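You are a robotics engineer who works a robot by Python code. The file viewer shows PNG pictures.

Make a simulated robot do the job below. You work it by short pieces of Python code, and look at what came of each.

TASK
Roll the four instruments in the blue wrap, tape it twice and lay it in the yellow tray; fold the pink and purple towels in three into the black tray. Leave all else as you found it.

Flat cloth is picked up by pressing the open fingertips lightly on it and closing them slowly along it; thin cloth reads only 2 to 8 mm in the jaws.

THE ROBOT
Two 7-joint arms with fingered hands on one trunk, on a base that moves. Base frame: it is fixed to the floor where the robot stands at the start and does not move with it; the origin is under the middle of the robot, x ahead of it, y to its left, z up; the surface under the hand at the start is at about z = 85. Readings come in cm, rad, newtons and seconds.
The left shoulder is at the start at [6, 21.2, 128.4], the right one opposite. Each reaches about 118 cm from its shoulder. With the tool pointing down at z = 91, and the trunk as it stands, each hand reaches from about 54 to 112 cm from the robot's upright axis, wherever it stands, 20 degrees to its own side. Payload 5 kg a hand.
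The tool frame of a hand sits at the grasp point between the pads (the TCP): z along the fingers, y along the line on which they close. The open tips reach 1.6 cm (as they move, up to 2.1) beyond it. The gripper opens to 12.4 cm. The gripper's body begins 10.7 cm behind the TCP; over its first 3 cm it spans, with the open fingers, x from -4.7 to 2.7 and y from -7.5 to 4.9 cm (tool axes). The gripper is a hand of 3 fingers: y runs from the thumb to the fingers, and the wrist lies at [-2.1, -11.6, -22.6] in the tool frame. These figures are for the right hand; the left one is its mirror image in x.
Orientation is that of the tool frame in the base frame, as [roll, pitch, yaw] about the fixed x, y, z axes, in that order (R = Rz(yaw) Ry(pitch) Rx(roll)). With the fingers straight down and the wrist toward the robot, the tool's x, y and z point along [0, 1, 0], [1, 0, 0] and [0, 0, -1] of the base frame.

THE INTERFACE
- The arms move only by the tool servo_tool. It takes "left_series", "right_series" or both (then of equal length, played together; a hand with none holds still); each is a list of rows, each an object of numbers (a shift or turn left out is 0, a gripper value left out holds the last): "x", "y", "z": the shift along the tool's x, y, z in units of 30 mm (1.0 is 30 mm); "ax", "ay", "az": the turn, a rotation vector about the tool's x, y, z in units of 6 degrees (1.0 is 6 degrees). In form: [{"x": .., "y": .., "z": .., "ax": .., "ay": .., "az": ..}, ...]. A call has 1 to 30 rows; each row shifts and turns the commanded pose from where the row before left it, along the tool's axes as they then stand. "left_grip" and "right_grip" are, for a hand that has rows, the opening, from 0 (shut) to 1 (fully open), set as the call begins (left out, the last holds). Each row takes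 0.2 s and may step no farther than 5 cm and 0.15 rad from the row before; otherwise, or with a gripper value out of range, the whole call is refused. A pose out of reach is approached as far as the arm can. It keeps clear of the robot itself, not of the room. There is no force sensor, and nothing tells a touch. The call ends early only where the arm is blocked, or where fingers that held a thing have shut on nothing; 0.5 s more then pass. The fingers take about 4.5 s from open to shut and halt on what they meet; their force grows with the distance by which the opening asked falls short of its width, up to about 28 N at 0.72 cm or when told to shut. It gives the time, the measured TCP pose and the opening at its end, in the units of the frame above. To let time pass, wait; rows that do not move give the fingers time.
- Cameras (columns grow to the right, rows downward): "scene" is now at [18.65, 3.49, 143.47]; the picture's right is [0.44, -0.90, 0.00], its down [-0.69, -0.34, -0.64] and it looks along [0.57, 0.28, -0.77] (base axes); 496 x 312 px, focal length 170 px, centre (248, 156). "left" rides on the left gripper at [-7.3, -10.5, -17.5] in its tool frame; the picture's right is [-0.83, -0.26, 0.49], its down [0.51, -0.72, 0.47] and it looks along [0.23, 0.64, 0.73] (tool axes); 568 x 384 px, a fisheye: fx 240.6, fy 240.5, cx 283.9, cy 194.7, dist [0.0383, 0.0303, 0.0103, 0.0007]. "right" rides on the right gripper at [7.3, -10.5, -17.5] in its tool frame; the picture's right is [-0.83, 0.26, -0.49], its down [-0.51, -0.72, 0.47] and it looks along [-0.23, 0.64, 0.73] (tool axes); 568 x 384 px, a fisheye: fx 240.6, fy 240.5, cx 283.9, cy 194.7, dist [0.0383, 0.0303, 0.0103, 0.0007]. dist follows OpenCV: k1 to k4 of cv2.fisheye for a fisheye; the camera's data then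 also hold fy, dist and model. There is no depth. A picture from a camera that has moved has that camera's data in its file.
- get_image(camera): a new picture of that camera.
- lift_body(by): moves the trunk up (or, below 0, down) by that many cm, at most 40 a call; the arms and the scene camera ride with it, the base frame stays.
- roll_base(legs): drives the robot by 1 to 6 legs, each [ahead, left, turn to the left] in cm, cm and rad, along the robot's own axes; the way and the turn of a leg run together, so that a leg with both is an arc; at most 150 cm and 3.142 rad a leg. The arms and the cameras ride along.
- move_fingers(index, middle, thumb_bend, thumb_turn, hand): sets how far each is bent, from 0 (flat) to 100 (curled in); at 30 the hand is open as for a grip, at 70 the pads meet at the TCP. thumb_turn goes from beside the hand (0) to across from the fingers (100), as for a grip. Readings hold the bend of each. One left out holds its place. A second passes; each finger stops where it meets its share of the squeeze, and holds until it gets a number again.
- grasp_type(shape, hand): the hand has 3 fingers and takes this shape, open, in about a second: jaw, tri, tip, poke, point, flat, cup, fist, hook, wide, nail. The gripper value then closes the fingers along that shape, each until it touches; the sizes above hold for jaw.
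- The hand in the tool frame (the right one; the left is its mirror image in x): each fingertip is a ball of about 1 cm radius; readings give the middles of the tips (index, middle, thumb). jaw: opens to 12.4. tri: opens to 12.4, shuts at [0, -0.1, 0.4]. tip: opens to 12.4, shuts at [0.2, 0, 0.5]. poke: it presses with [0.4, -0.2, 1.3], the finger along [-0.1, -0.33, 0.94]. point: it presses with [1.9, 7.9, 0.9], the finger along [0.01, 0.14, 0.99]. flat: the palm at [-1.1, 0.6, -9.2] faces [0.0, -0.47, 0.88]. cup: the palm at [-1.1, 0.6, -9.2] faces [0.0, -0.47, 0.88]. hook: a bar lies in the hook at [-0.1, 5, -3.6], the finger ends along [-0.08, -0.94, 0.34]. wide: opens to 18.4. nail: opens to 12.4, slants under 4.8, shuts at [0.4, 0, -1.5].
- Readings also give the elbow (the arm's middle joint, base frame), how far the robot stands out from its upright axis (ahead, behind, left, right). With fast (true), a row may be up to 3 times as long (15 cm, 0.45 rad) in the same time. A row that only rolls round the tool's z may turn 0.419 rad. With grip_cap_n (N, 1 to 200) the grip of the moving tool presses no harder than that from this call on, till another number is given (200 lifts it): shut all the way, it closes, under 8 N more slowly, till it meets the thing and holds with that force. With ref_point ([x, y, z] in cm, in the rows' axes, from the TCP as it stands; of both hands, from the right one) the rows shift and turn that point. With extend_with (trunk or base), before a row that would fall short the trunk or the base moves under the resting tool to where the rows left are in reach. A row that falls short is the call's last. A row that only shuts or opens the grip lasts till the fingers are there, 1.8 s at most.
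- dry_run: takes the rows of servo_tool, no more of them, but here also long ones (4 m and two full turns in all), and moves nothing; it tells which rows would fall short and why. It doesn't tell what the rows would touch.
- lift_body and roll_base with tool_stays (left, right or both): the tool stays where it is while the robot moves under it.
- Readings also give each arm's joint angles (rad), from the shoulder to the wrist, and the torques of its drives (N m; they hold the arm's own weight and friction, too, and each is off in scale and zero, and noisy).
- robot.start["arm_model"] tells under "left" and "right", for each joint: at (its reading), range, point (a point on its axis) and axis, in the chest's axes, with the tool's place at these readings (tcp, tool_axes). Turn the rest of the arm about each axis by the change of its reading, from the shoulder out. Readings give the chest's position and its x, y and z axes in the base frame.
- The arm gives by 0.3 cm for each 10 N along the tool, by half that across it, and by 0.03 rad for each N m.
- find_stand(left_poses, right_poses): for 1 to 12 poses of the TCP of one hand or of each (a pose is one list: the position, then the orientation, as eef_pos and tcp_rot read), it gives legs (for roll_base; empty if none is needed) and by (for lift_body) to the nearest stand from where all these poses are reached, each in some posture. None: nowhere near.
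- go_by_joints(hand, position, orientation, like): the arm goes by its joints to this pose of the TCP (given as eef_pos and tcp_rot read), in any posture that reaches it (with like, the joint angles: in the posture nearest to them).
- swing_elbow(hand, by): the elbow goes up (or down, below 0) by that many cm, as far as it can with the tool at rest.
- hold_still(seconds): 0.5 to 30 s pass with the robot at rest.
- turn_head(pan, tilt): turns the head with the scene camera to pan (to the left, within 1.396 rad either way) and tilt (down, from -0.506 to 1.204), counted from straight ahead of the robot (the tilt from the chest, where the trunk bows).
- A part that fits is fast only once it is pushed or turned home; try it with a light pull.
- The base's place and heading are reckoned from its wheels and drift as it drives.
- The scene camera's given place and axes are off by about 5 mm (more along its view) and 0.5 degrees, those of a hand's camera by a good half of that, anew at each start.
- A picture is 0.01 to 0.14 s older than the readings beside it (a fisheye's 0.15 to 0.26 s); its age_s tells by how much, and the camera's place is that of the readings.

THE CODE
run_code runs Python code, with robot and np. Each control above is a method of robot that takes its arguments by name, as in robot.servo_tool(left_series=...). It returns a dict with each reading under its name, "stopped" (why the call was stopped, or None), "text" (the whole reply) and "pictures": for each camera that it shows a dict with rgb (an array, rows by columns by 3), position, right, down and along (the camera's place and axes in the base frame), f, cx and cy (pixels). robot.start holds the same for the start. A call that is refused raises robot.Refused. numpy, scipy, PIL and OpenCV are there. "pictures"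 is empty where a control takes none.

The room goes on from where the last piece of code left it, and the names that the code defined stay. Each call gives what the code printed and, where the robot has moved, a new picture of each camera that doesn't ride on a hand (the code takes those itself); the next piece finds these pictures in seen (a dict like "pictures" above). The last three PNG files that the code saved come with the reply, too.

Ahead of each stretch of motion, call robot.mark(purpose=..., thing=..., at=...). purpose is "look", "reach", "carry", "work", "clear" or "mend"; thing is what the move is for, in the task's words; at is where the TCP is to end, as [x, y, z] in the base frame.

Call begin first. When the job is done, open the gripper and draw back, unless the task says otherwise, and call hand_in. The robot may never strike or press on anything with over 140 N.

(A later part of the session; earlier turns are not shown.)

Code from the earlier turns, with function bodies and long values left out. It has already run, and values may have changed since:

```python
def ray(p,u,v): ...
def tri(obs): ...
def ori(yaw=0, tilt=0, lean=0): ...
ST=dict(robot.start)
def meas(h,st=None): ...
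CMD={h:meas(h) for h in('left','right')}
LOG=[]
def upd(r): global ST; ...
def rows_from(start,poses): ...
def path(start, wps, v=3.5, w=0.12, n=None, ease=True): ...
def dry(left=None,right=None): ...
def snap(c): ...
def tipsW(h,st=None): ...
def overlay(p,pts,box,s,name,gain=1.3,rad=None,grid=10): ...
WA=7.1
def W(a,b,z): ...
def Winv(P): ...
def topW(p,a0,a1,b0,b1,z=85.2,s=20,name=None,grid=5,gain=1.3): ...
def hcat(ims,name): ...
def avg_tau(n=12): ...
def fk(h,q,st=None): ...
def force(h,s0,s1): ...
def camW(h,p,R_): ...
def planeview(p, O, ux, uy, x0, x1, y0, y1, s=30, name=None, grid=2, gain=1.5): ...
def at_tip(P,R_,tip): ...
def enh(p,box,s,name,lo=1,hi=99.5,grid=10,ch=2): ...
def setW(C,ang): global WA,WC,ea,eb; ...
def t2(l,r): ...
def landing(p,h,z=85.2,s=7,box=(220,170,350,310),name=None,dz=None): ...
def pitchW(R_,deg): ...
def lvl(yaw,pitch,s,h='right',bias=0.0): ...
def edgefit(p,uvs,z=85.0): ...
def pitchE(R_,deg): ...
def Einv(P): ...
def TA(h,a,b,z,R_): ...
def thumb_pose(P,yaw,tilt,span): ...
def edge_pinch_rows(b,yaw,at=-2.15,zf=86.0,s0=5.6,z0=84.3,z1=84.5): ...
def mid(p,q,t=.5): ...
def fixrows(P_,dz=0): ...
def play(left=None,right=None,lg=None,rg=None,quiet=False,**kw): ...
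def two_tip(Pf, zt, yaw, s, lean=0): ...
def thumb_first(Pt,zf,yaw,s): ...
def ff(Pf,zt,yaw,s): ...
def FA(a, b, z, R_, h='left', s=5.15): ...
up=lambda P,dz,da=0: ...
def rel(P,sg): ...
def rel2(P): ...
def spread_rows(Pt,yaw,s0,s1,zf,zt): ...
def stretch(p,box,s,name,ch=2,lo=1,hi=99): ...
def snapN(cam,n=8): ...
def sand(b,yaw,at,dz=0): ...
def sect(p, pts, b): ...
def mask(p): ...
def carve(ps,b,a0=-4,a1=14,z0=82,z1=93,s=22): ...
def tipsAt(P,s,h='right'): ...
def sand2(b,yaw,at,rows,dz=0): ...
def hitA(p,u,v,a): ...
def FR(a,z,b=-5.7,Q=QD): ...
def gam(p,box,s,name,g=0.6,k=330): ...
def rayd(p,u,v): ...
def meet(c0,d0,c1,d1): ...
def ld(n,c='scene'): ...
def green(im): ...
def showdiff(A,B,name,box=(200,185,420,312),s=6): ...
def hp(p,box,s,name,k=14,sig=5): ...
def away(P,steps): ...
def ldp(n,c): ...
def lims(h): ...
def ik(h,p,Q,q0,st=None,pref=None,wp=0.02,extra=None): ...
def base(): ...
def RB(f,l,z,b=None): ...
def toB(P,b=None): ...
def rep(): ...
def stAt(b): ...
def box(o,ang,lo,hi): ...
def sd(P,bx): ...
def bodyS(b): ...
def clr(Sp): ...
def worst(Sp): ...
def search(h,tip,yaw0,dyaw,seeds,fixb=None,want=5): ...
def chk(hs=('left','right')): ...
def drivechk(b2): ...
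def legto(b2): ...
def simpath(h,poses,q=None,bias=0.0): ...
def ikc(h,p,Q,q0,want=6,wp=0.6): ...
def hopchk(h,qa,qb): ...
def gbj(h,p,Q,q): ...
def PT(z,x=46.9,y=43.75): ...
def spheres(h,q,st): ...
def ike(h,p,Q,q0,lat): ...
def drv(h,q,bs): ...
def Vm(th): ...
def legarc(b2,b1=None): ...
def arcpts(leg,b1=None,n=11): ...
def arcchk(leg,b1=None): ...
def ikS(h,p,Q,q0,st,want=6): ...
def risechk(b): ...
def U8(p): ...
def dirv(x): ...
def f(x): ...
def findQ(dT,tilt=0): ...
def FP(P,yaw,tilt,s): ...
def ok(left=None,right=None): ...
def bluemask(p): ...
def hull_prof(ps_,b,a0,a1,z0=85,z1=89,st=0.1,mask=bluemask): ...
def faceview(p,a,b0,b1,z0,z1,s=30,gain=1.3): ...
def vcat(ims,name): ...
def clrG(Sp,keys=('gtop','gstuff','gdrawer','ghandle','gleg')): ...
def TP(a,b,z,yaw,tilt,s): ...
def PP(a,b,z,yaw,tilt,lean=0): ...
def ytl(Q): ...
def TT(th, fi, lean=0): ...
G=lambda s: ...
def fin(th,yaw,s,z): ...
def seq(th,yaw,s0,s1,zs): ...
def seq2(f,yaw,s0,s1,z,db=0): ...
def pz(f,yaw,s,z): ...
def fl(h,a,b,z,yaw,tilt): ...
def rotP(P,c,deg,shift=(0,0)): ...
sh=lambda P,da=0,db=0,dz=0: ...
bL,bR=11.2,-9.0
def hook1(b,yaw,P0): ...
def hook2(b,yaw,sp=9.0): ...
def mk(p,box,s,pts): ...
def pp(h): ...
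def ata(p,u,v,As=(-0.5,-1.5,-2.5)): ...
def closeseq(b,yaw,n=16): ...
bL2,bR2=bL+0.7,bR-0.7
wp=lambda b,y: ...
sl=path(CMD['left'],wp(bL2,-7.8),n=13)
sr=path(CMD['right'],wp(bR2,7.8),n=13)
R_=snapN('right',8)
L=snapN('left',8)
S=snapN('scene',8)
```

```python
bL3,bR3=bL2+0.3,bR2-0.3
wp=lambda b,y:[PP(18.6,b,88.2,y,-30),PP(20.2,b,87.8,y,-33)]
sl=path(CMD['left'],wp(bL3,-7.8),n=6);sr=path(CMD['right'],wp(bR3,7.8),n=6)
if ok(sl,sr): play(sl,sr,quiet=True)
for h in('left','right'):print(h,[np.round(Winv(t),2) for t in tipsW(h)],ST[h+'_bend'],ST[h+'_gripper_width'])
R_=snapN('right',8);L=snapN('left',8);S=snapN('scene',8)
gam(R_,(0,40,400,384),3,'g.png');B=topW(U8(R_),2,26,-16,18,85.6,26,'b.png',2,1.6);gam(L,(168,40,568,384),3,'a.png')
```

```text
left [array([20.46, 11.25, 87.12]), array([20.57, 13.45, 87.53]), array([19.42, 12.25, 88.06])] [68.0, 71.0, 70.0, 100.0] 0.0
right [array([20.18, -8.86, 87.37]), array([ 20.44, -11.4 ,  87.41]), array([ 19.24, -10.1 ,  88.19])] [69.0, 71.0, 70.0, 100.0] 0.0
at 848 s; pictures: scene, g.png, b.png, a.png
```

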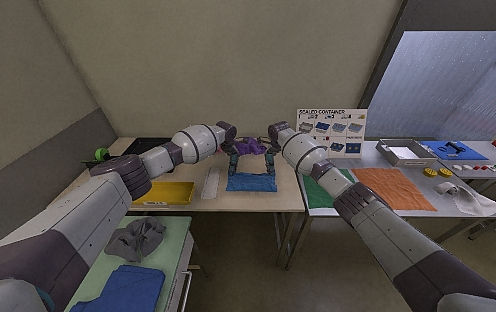

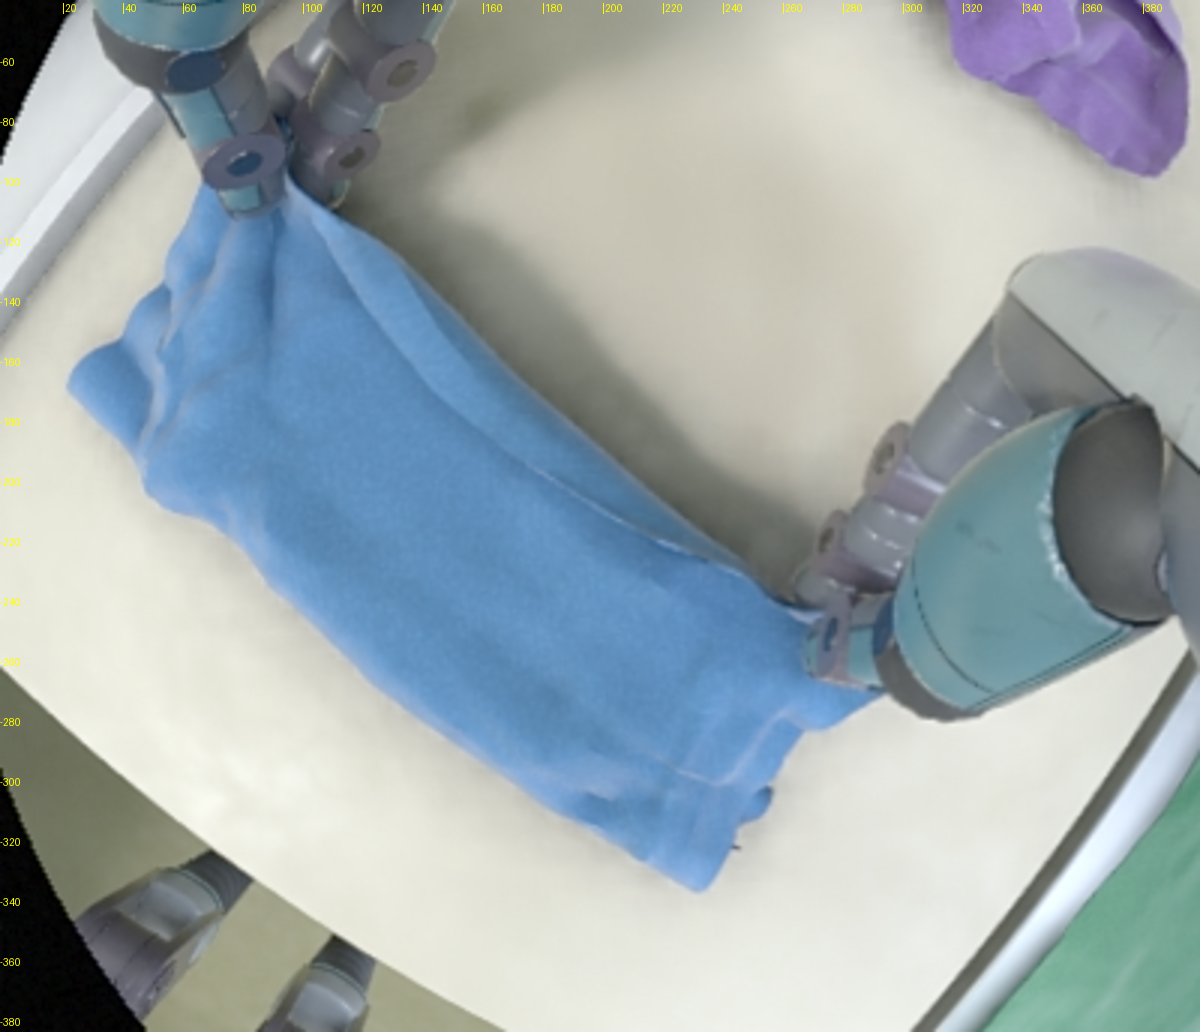

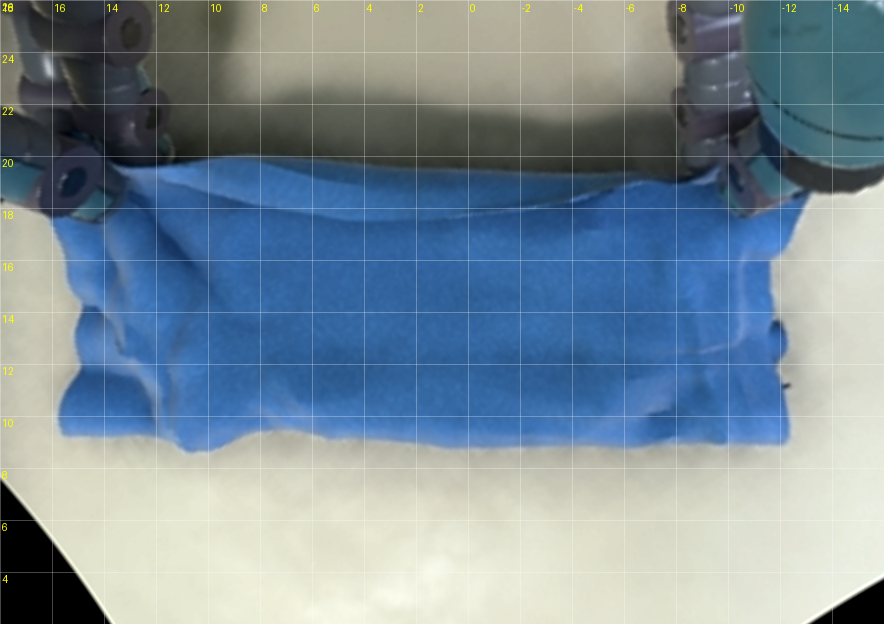

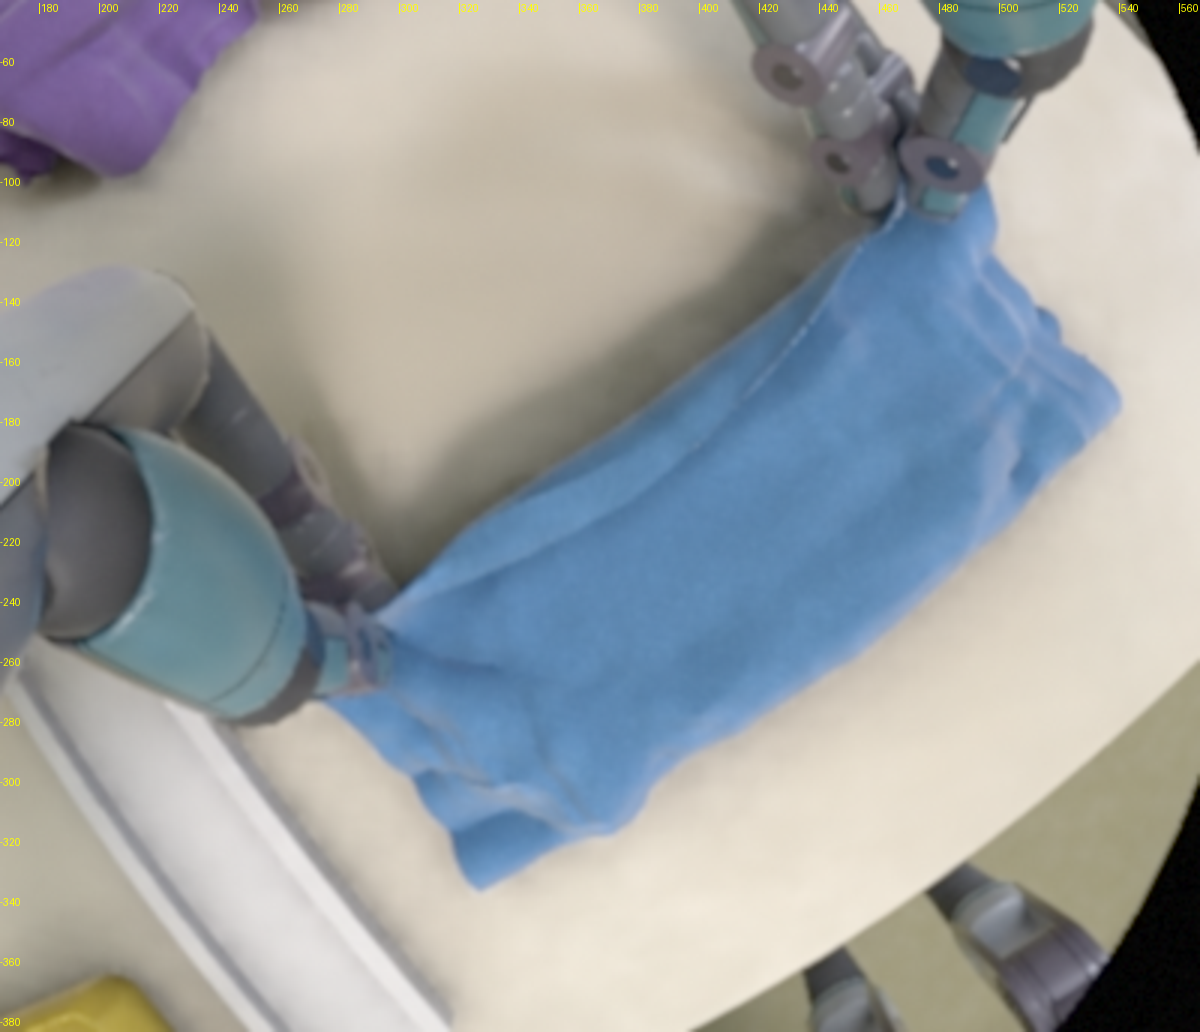

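```python
def relseq(th,yaw):
    out=[]
    for i,(da,z,zf) in enumerate([(0.1,87.9,87.0),(0.2,87.6,86.7),(0.4,87.3,86.5),(0.6,87.1,86.45),(0.7,86.9,86.45),(0.8,86.8,86.5),(0.8,86.8,86.5)],1):
        s=min(5.2,2.1+0.55*max(0,i-0.7));t=(th[0]+da,th[1],z);d=np.sqrt(max(s*s-(z-zf)**2,1))
        out.append(TT(t,fin(t,yaw,d,zf)))
    return out
sl=relseq((19.2,12.35),-7.8);sr=relseq((19.2,-10.15),7.8)
print([ytl(P[1])[1] for P in sl])
if ok(sl,sr): play(sl,sr,G(5.2),G(5.2),quiet=True,grip_cap_n=60)
for h in('left','right'):print(h,[np.round(Winv(t),2) for t in tipsW(h)],ST[h+'_bend'],ST[h+'_gripper_width'])
R_=snapN('right',8);L=snapN('left',8)
gam(R_,(0,40,400,384),3,'g.png');B=topW(U8(R_),2,26,-16,18,85.6,26,'b.png',2,1.6);gam(L,(168,40,568,384),3,'a.png')
```

```text
[np.float64(-20.9), np.float64(-16.6), np.float64(-12.0), np.float64(-8.1), np.float64(-4.5), np.float64(-2.3), np.float64(-2.2)]
Traceback (most recent call last):
  File "code360", line 9, in <module>
    if ok(sl,sr): play(sl,sr,G(5.2),G(5.2),quiet=True,grip_cap_n=60)
                  ~~~~^^^^^^^^^^^^^^^^^^^^^^^^^^^^^^^^^^^^^^^^^^^^^^
  File "code115", line 4, in play
    r=_play(left,right,lg,rg,quiet,**kw)
  File "code6", line 60, in play
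    r=upd(robot.servo_tool(**a))
          ~~~~~~~~~~~~~~~~^^^^^
Refused: row 1 steps farther than a row can; nothing moved
at 848 s; pictures: scene
```

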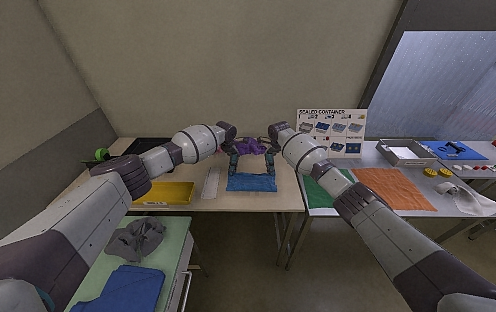

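```python
def relseq(b,yaw):
    out=[]
    for i,(a,z,t) in enumerate([(19.3,88.1,-28),(19.4,87.8,-23),(19.6,87.5,-18),(19.8,87.3,-13),(19.9,87.1,-9),(20,86.95,-5),(20,86.9,-3)],1):
        s=min(5.2,2.1+0.55*max(0,i-0.7));out.append(TP(a,b,z,yaw,t,s))
    return out
sl=relseq(12.35,-7.8);sr=relseq(-10.15,7.8)
if ok(sl,sr): play(sl,sr,G(5.2),G(5.2),quiet=True,grip_cap_n=60)
for h in('left','right'):print(h,[np.round(Winv(t),2) for t in tipsW(h)],ST[h+'_bend'],ST[h+'_gripper_width'])
R_=snapN('right',8);L=snapN('left',8)
gam(R_,(0,40,400,384),3,'g.png');B=topW(U8(R_),2,26,-16,18,85.6,26,'b.png',2,1.6);gam(L,(168,40,568,384),3,'a.png')
```

```text
left [array([25.1 , 10.69, 86.25]), array([25.52, 13.  , 86.2 ]), array([20.  , 12.23, 86.71])] [60.0, 60.0, 60.0, 100.0] 3.15
right [array([24.89, -8.76, 86.25]), array([ 25.26, -11.09,  86.3 ]), array([ 20.  , -10.19,  86.72])] [60.0, 60.0, 59.0, 100.0] 3.25
at 850 s; pictures: scene, g.png, b.png, a.png
```

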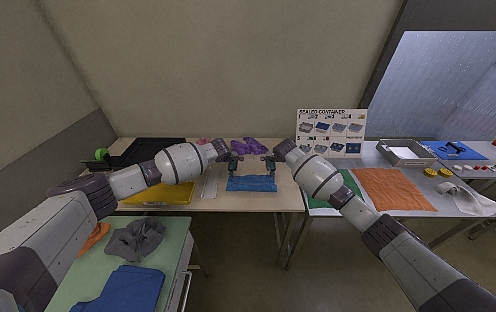

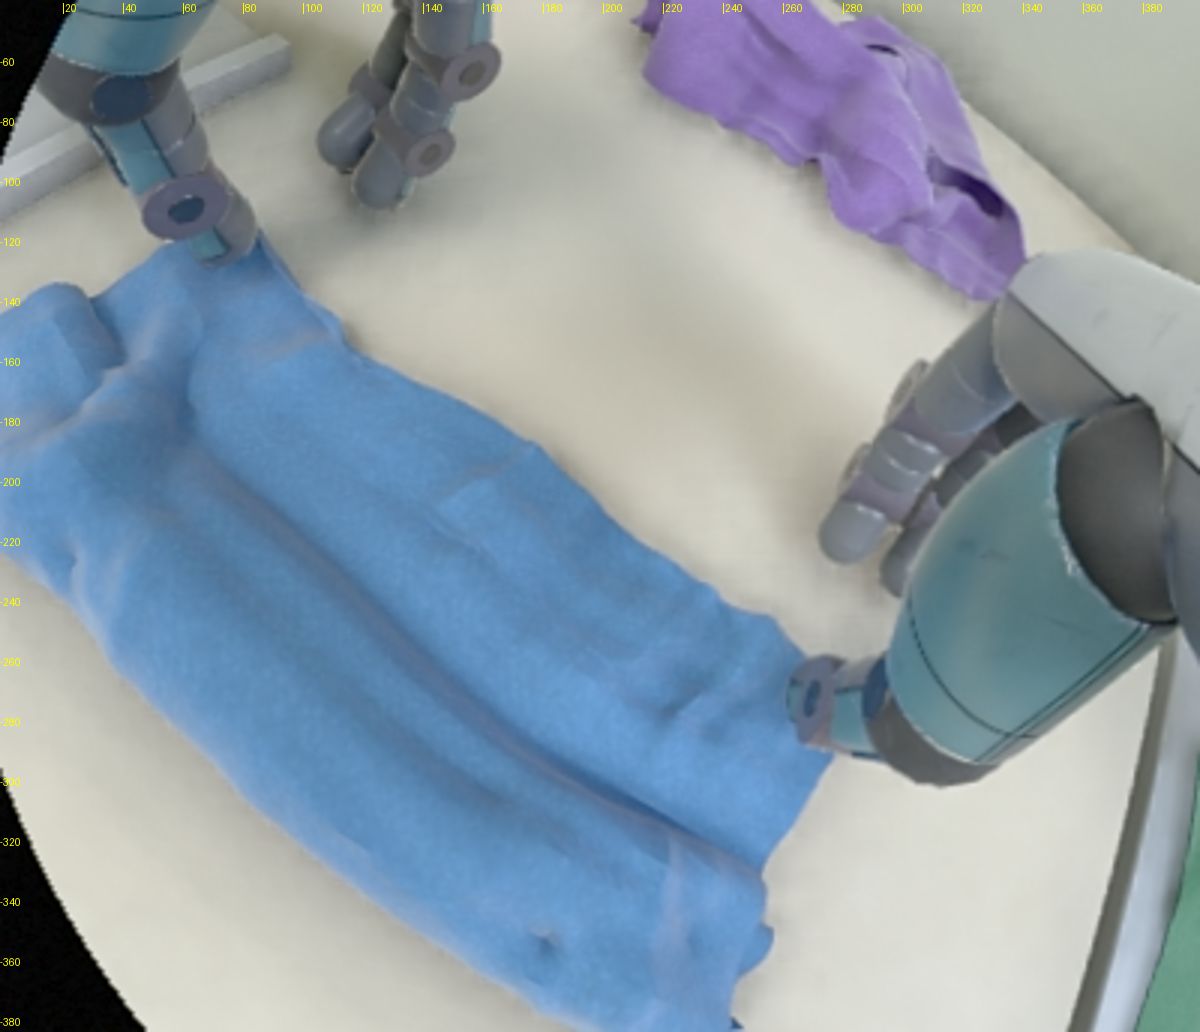

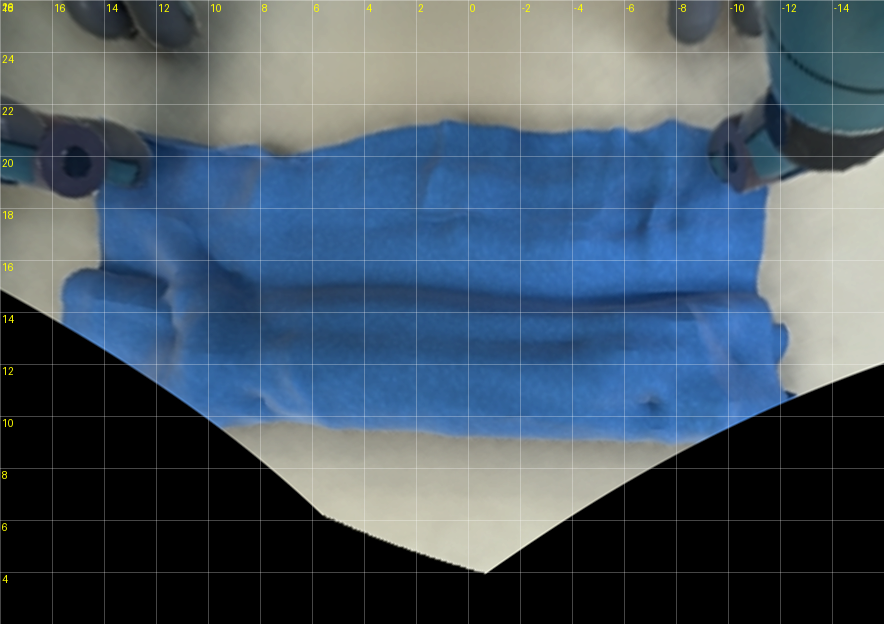

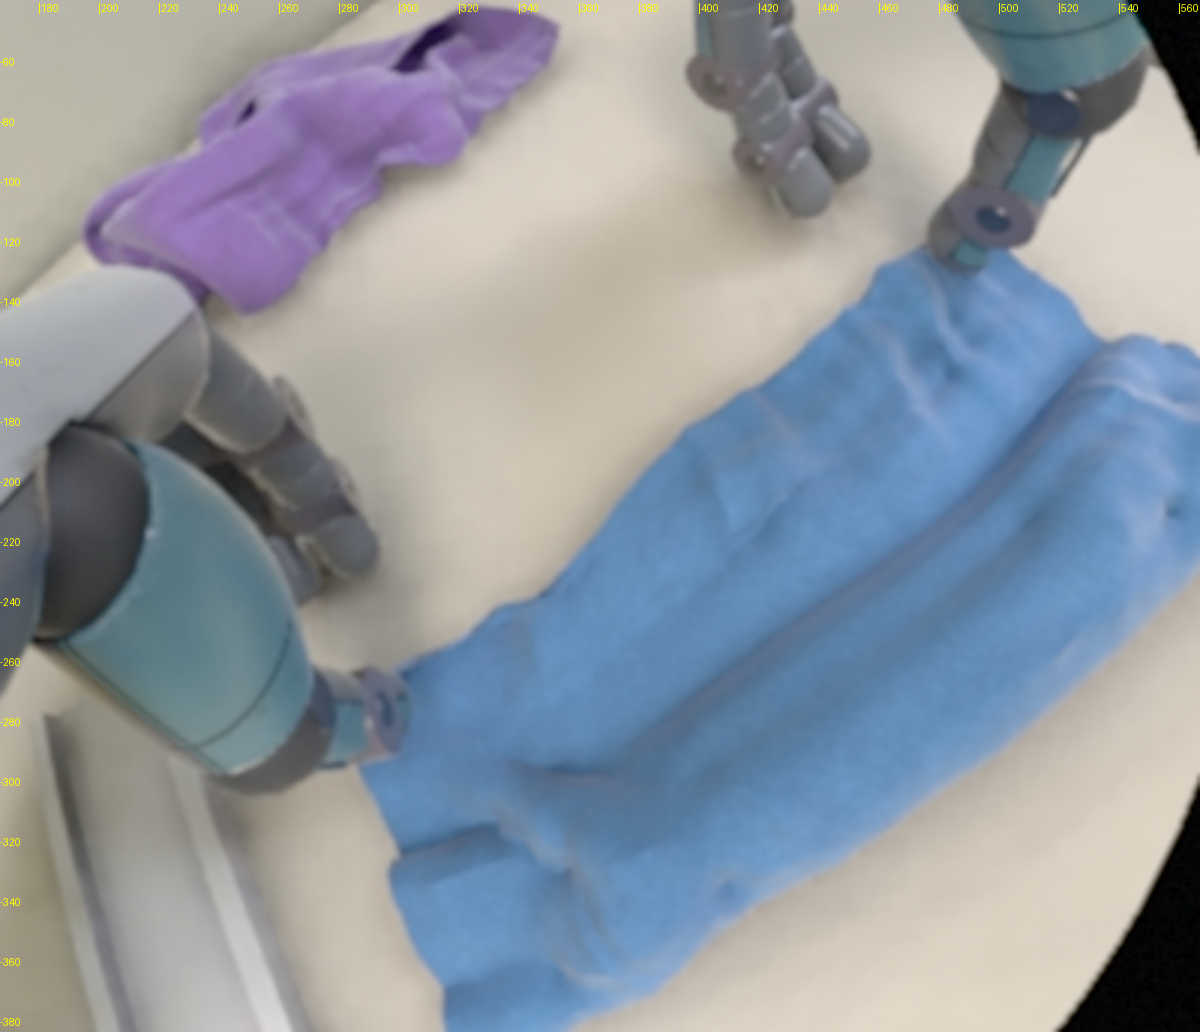

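```python
thL=(12.2,13.0,86.15);thR=(11.9,-10.2,86.15);sp=7.2
PL=TT(thL,fin(thL,-7.8,sp,85.88));PR=TT(thR,fin(thR,7.8,sp,85.88))
def app(h,P): return path(CMD[h],[sh(CMD[h],-0.8,0,2.2),sh(P,0.8,0,3.0),sh(P,0,0,1.6),P],n=12)
sl=app('left',PL);sr=app('right',PR)
s0=dict(ST)
if ok(sl,sr):
    robot.mark(purpose='reach',thing='blue wrap',at=[float(x) for x in PR[0]])
    play(sl,sr,G(sp),G(sp),quiet=True)
for h in('left','right'):print(h,[np.round(Winv(t),2) for t in tipsW(h)],ST[h+'_bend'],ST[h+'_gripper_width'],force(h,s0,ST))
R_=snapN('right',8);L=snapN('left',8)
B=topW(U8(R_),2,26,-16,18,85.6,26,'b.png',2,1.6);A=topW(U8(L),2,26,-16,18,85.6,26,'a.png',2,1.6);gam(R_,(0,40,400,384),3,'g.png')
```

```text
left [array([19.28, 11.1 , 85.99]), array([19.5 , 13.41, 86.1 ]), array([12.19, 12.83, 86.27])] [54.0, 54.0, 53.0, 100.0] 5.17 [-0.3  0.8  9.3]
right [array([18.77, -8.39, 85.99]), array([ 19.13, -10.81,  86.02]), array([ 11.77, -10.21,  86.31])] [54.0, 54.0, 54.0, 100.0] 5.15 [-1.6 -1.4  9.9]
at 853 s; pictures: scene, b.png, a.png, g.png
```

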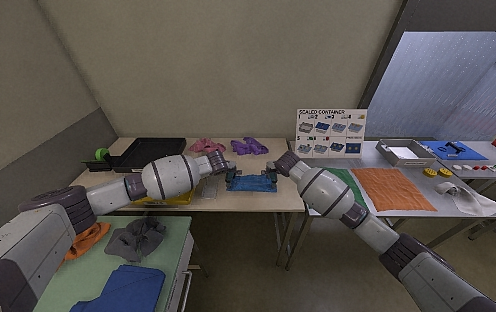

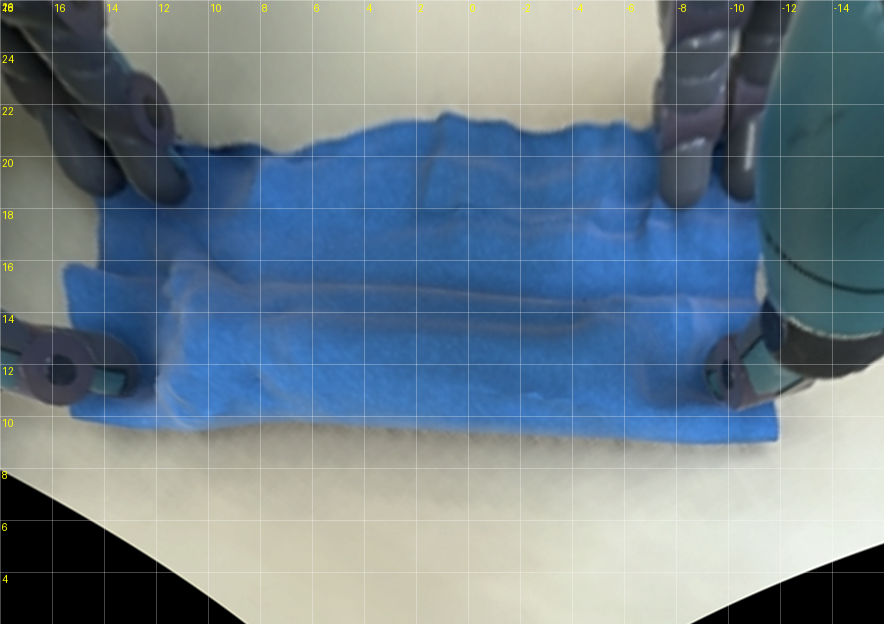

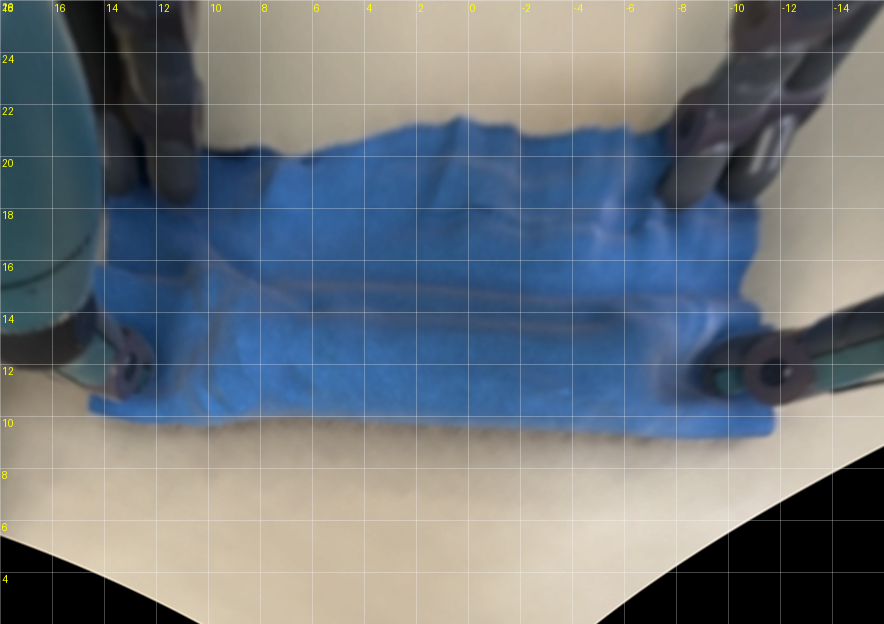

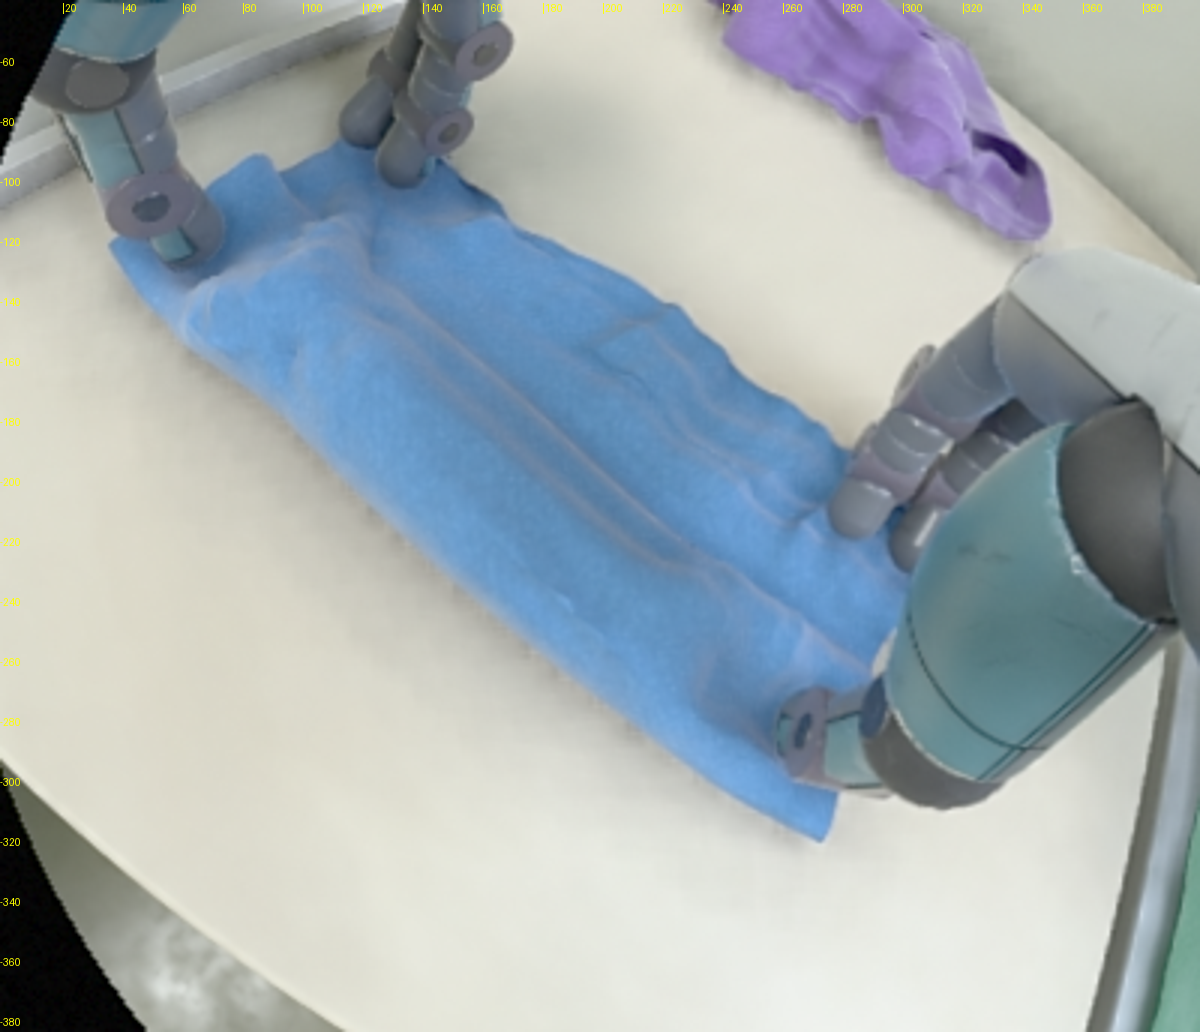

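```python
sl=path(PL,[sh(PL,11.2,-1.0,0.03)],n=13);sr=path(PR,[sh(PR,11.9,-1.0,0.03)],n=13)
if ok(sl,sr):
    robot.mark(purpose='work',thing='blue wrap',at=[float(x) for x in sr[-1][0]])
    play(sl,sr,quiet=True)
for h in('left','right'):print(h,[np.round(Winv(t),2) for t in tipsW(h)],ST[h+'_bend'],ST[h+'_gripper_width'])
R_=snapN('right',8);L=snapN('left',8)
B=topW(U8(R_),14,38,-16,18,85.6,26,'b.png',2,1.6);A=topW(U8(L),14,38,-16,18,85.6,26,'a.png',2,1.6)
print([ (l['time'],l['right_shape']) for l in LOG if l['right_shape'] not in('jaw',)][:40])
print(set((l['right_shape'],l['left_shape']) for l in LOG))
```

```text
left [array([30.27, 10.08, 86.07]), array([30.74, 12.36, 86.04]), array([23.3 , 11.86, 86.35])] [54.0, 53.0, 52.0, 100.0] 5.15
right [array([30.59, -9.35, 86.  ]), array([ 30.87, -11.79,  85.95]), array([ 23.59, -11.17,  86.31])] [53.0, 53.0, 52.0, 100.0] 5.17
[(576.1, 'nail'), (578.8, 'nail'), (580.3, 'nail'), (583.0, 'nail'), (584.9, 'nail'), (587.0, 'nail'), (588.8, 'nail'), (590.9, 'nail'), (591.6, 'nail'), (592.2, 'nail'), (594.5, 'nail'), (595.7, 'nail'), (596.6, 'nail'), (598.0, 'nail'), (599.6, 'nail'), (601.6, 'nail'), (603.5, 'nail'), (606.0, 'nail'), (609.4, 'nail'), (612.0, 'nail'), (613.5, 'nail'), (615.6, 'nail'), (617.1, 'nail'), (619.1, 'nail'), (621.9, 'nail'), (623.6, 'nail'), (627.8, 'nail'), (631.2, 'nail'), (634.4, 'nail'), (637.4, 'nail'), (641.9, 'nail'), (643.4, 'nail'), (645.3, 'nail'), (647.0, 'nail'), (647.9, 'nail'), (650.2, 'nail'), (651.4, 'nail'), (653.6, 'nail'), (654.9, 'nail'), (659.7, 'nail')]
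{('nail', 'jaw'), ('fingers', 'fingers'), ('fingers', 'jaw'), ('jaw', 'jaw'), ('nail', 'nail'), ('jaw', 'nail'), ('tip', 'jaw'), ('jaw', 'tip')}
at 856 s; pictures: scene, b.png, a.png
```

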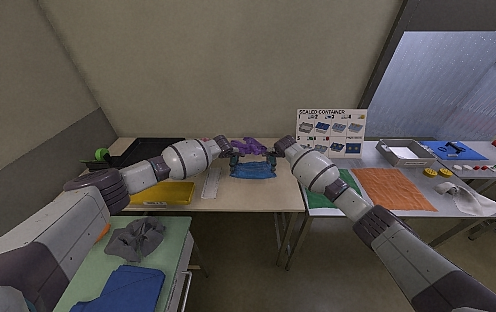

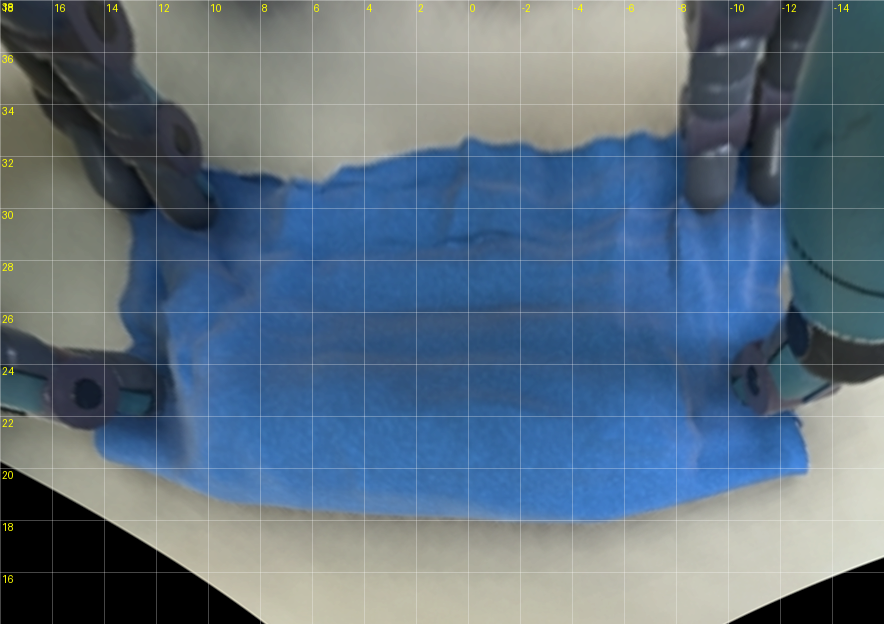

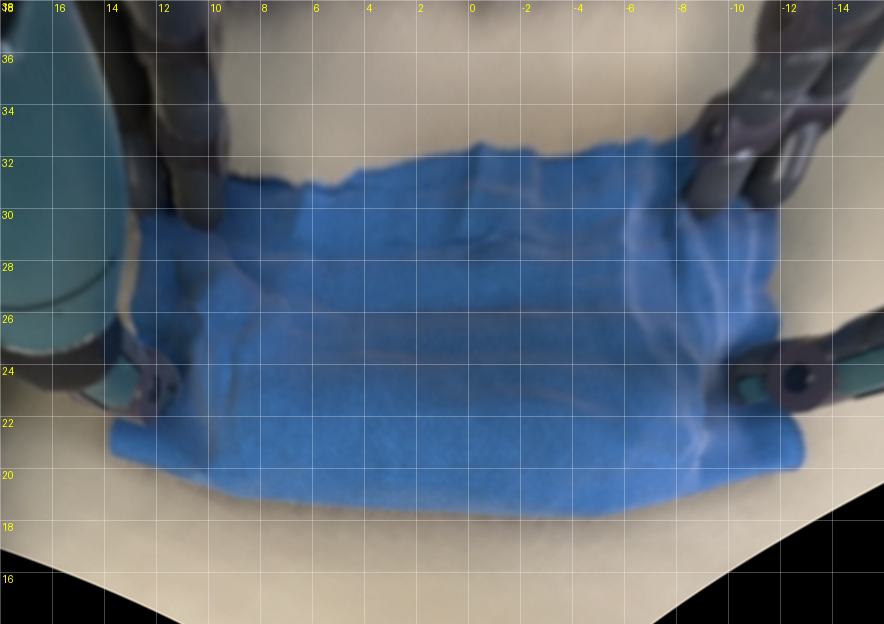

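```python
sl=path(CMD['left'],[sh(CMD['left'],0,0,3),(W(25,17,93),ori(WA-20,5)),(W(22,25,95),ori(WA-35,15))],n=11)
sr=path(CMD['right'],[sh(CMD['right'],0,0,3),(W(20,-7,92),ori(WA+5,10)),(W(13,0.5,91),ori(WA+2,22))],n=11)
if ok(sl,sr):
    robot.mark(purpose='reach',thing='blue wrap',at=[float(x) for x in W(13,1.5,84)])
    play(sl,sr,quiet=True)
    upd(robot.grasp_type(shape='flat',hand='right'))
print(ST['right_fingertips'],ST['right_bend'],[np.round(Winv(t),2) for t in tipsW('right')])
R_=snapN('right',8);L=snapN('left',8)
gam(R_,(60,0,568,384),2,'b.png');gam(L,(200,0,568,384),3,'g.png');A=topW(U8(L),14,38,-16,18,85.6,26,'a.png',2,1.6)
```

```text
[[1.56, 11.32, -2.45], [-1.5, 12.62, -1.98], [5.76, 6.44, -5.62]] [5.0, 3.0, 34.0, 15.0] [array([22.43,  2.42, 97.37]), array([23.92, -0.59, 97.42]), array([16.57,  6.41, 98.5 ])]
at 859 s; pictures: scene, b.png, g.png, a.png
```

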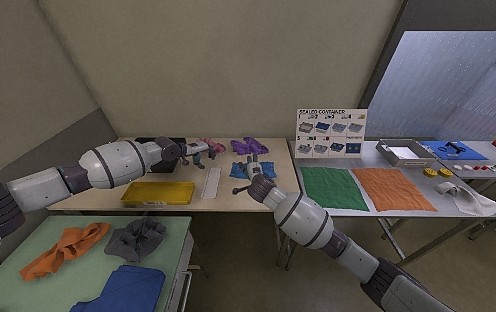

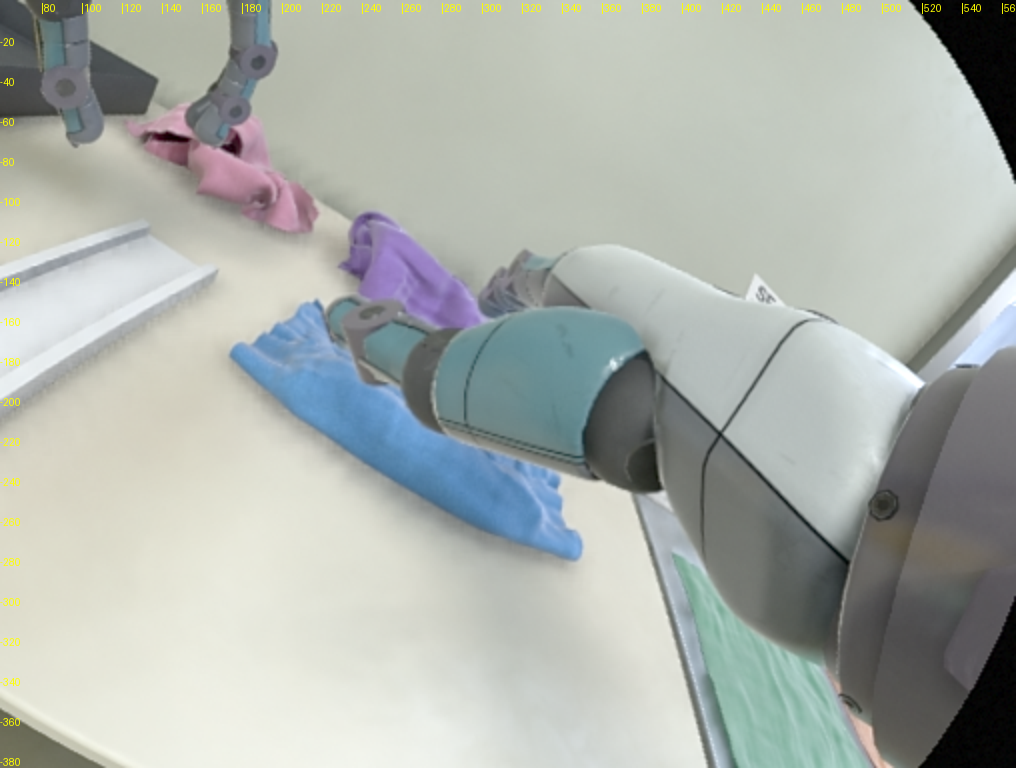

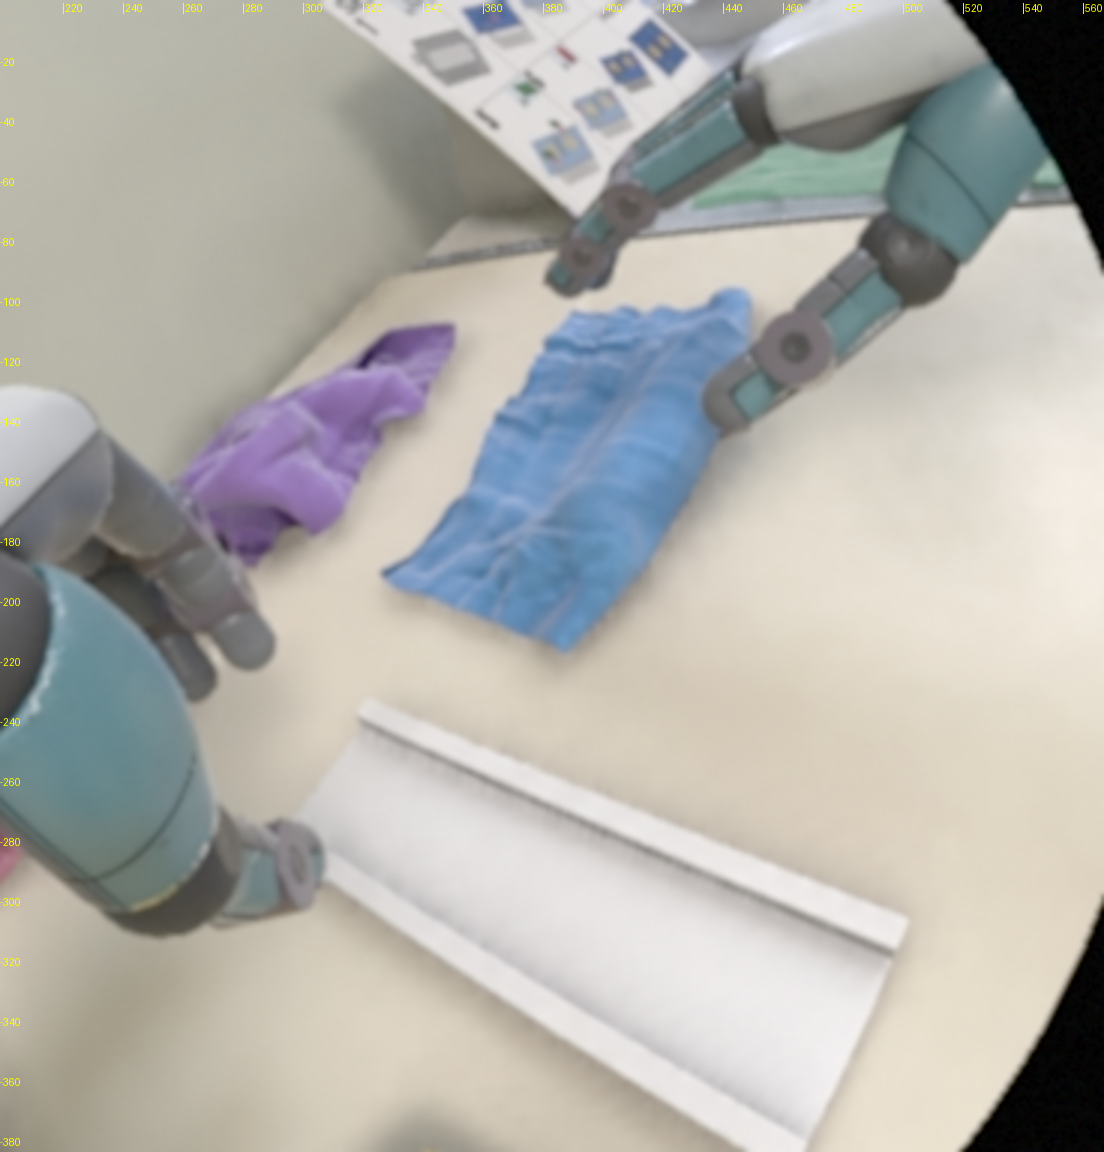

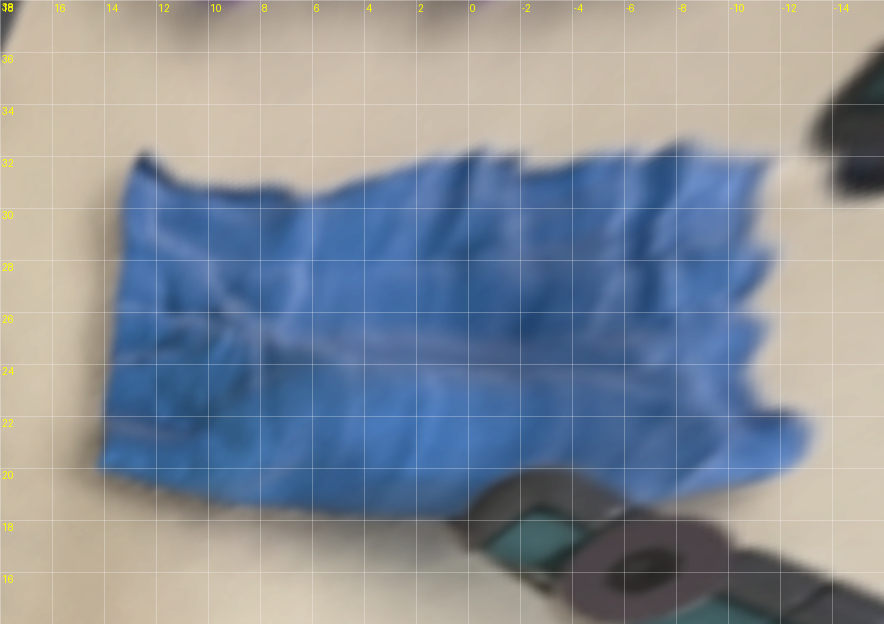

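```python
pR,QR=meas('right')
def intool(p,u,v,x):
    o=QR.T@(np.array(p['position'])-pR);d=QR.T@ray(p,u,v);return np.round(o+d*(x-o[0])/d[0],2)
for n,(X,Y),x in[('MCP',(755,105),2.6),('PIP',(630,205),2.6),('DIP',(583,257),2.5),('tip',(563,280),1.56),('palm low',(835,148),1.5),('under prox',(740,168),1.5),('under prox2',(665,210),1.5),('under mid',(625,245),1.5)]:
    print(n,intool(L,200+X/3-.5,Y/3-.5,x))
for n,(X,Y),(X2,Y2) in[('thumb IP',(795,347),(376,315)),('thumb MCP',(912,260),(432,380)),('thumb tip',(730,400),(343,312))]:
    P,res=tri([(L,200+X/3-.5,Y/3-.5),(R_,60+X2/2-.5,Y2/2-.5)]);print(n,np.round(QR.T@(P-pR),2),res,np.round(Winv(P),1))
print(np.round(Winv(pR),2),np.round(Winv(np.array(L['position'])),1))
gam(L,(360,0,568,160),6,'g.png')
```

```text
MCP [ 2.6   3.79 -9.7 ]
PIP [ 2.6  7.6 -5.4]
DIP [ 2.5   9.4  -2.69]
tip [ 1.56 10.59 -0.72]
palm low [ 1.5   1.24 -8.36]
under prox [ 1.5   4.1  -7.04]
under prox2 [ 1.5   6.56 -4.87]
under mid [ 1.5   8.   -3.01]
thumb IP [ 7.14  1.16 -4.96] [0.47 0.47] [11.9  7.6 95.9]
thumb MCP [ 4.7  -1.58 -7.09] [0.16 0.16] [ 8.6  5.1 96.9]
thumb tip [ 8.22  2.49 -2.96] [0.31 0.31] [13.8  8.8 94.6]
[12.89  0.51 90.89] [  5.8  27.4 108.9]
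at 859 s; pictures: g.png
```

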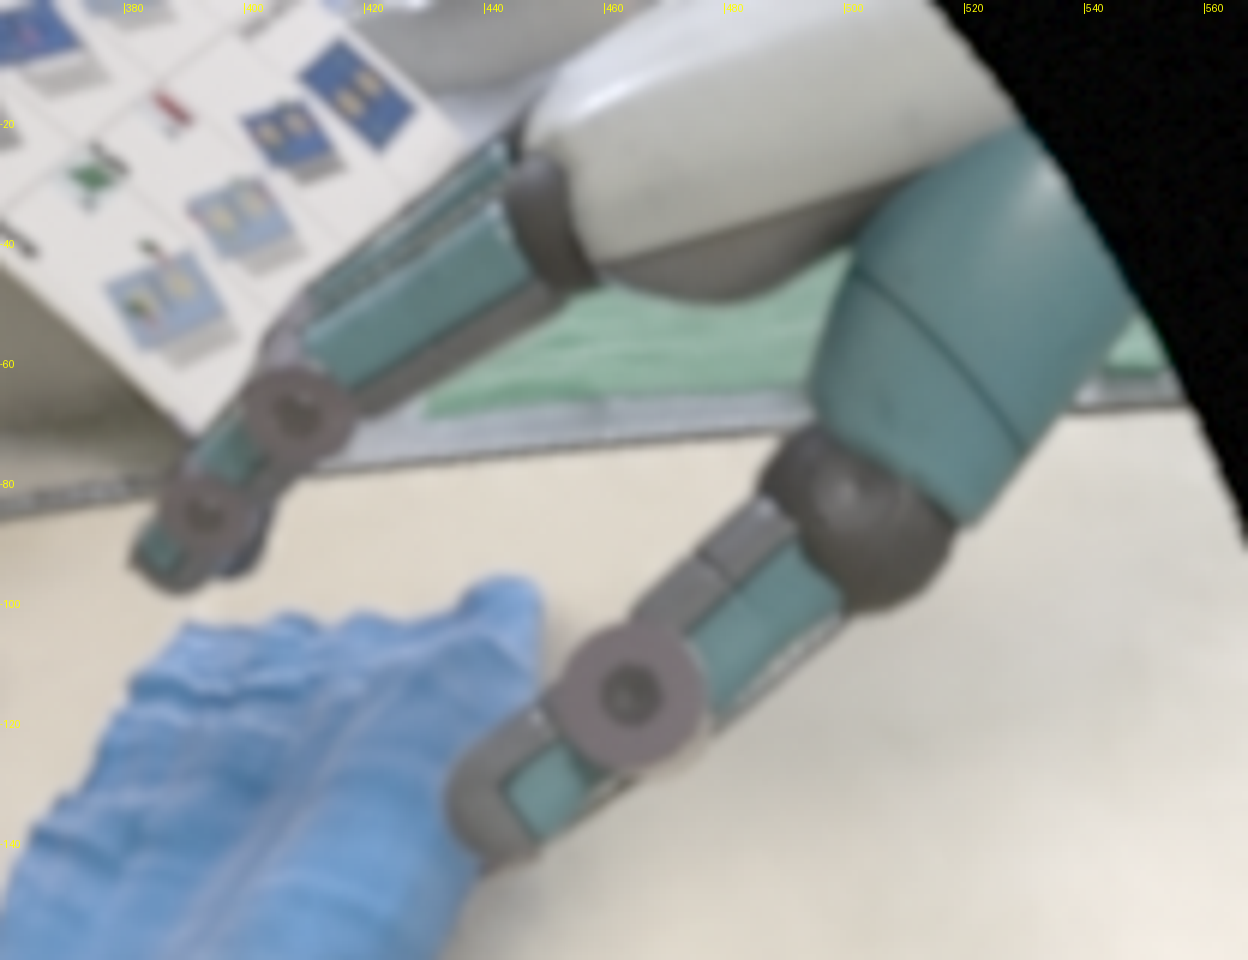

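```python
r=robot.get_image(camera='left');print({k:r[k] for k in r if k in('time','right_fingertips','right_bend','right_shape')},r['pictures']['left'].get('age_s'));print(r['text'][:600])
L=snapN('left',6);R_=snapN('right',6)
hcat([gam(L,(360,0,568,160),4,'tmp.png'),gam(R_,(200,100,420,260),4,'tmp.png')],'g.png')
```

```text
{} 0.232
taken
at 859 s; pictures: tmp.png, g.png
```

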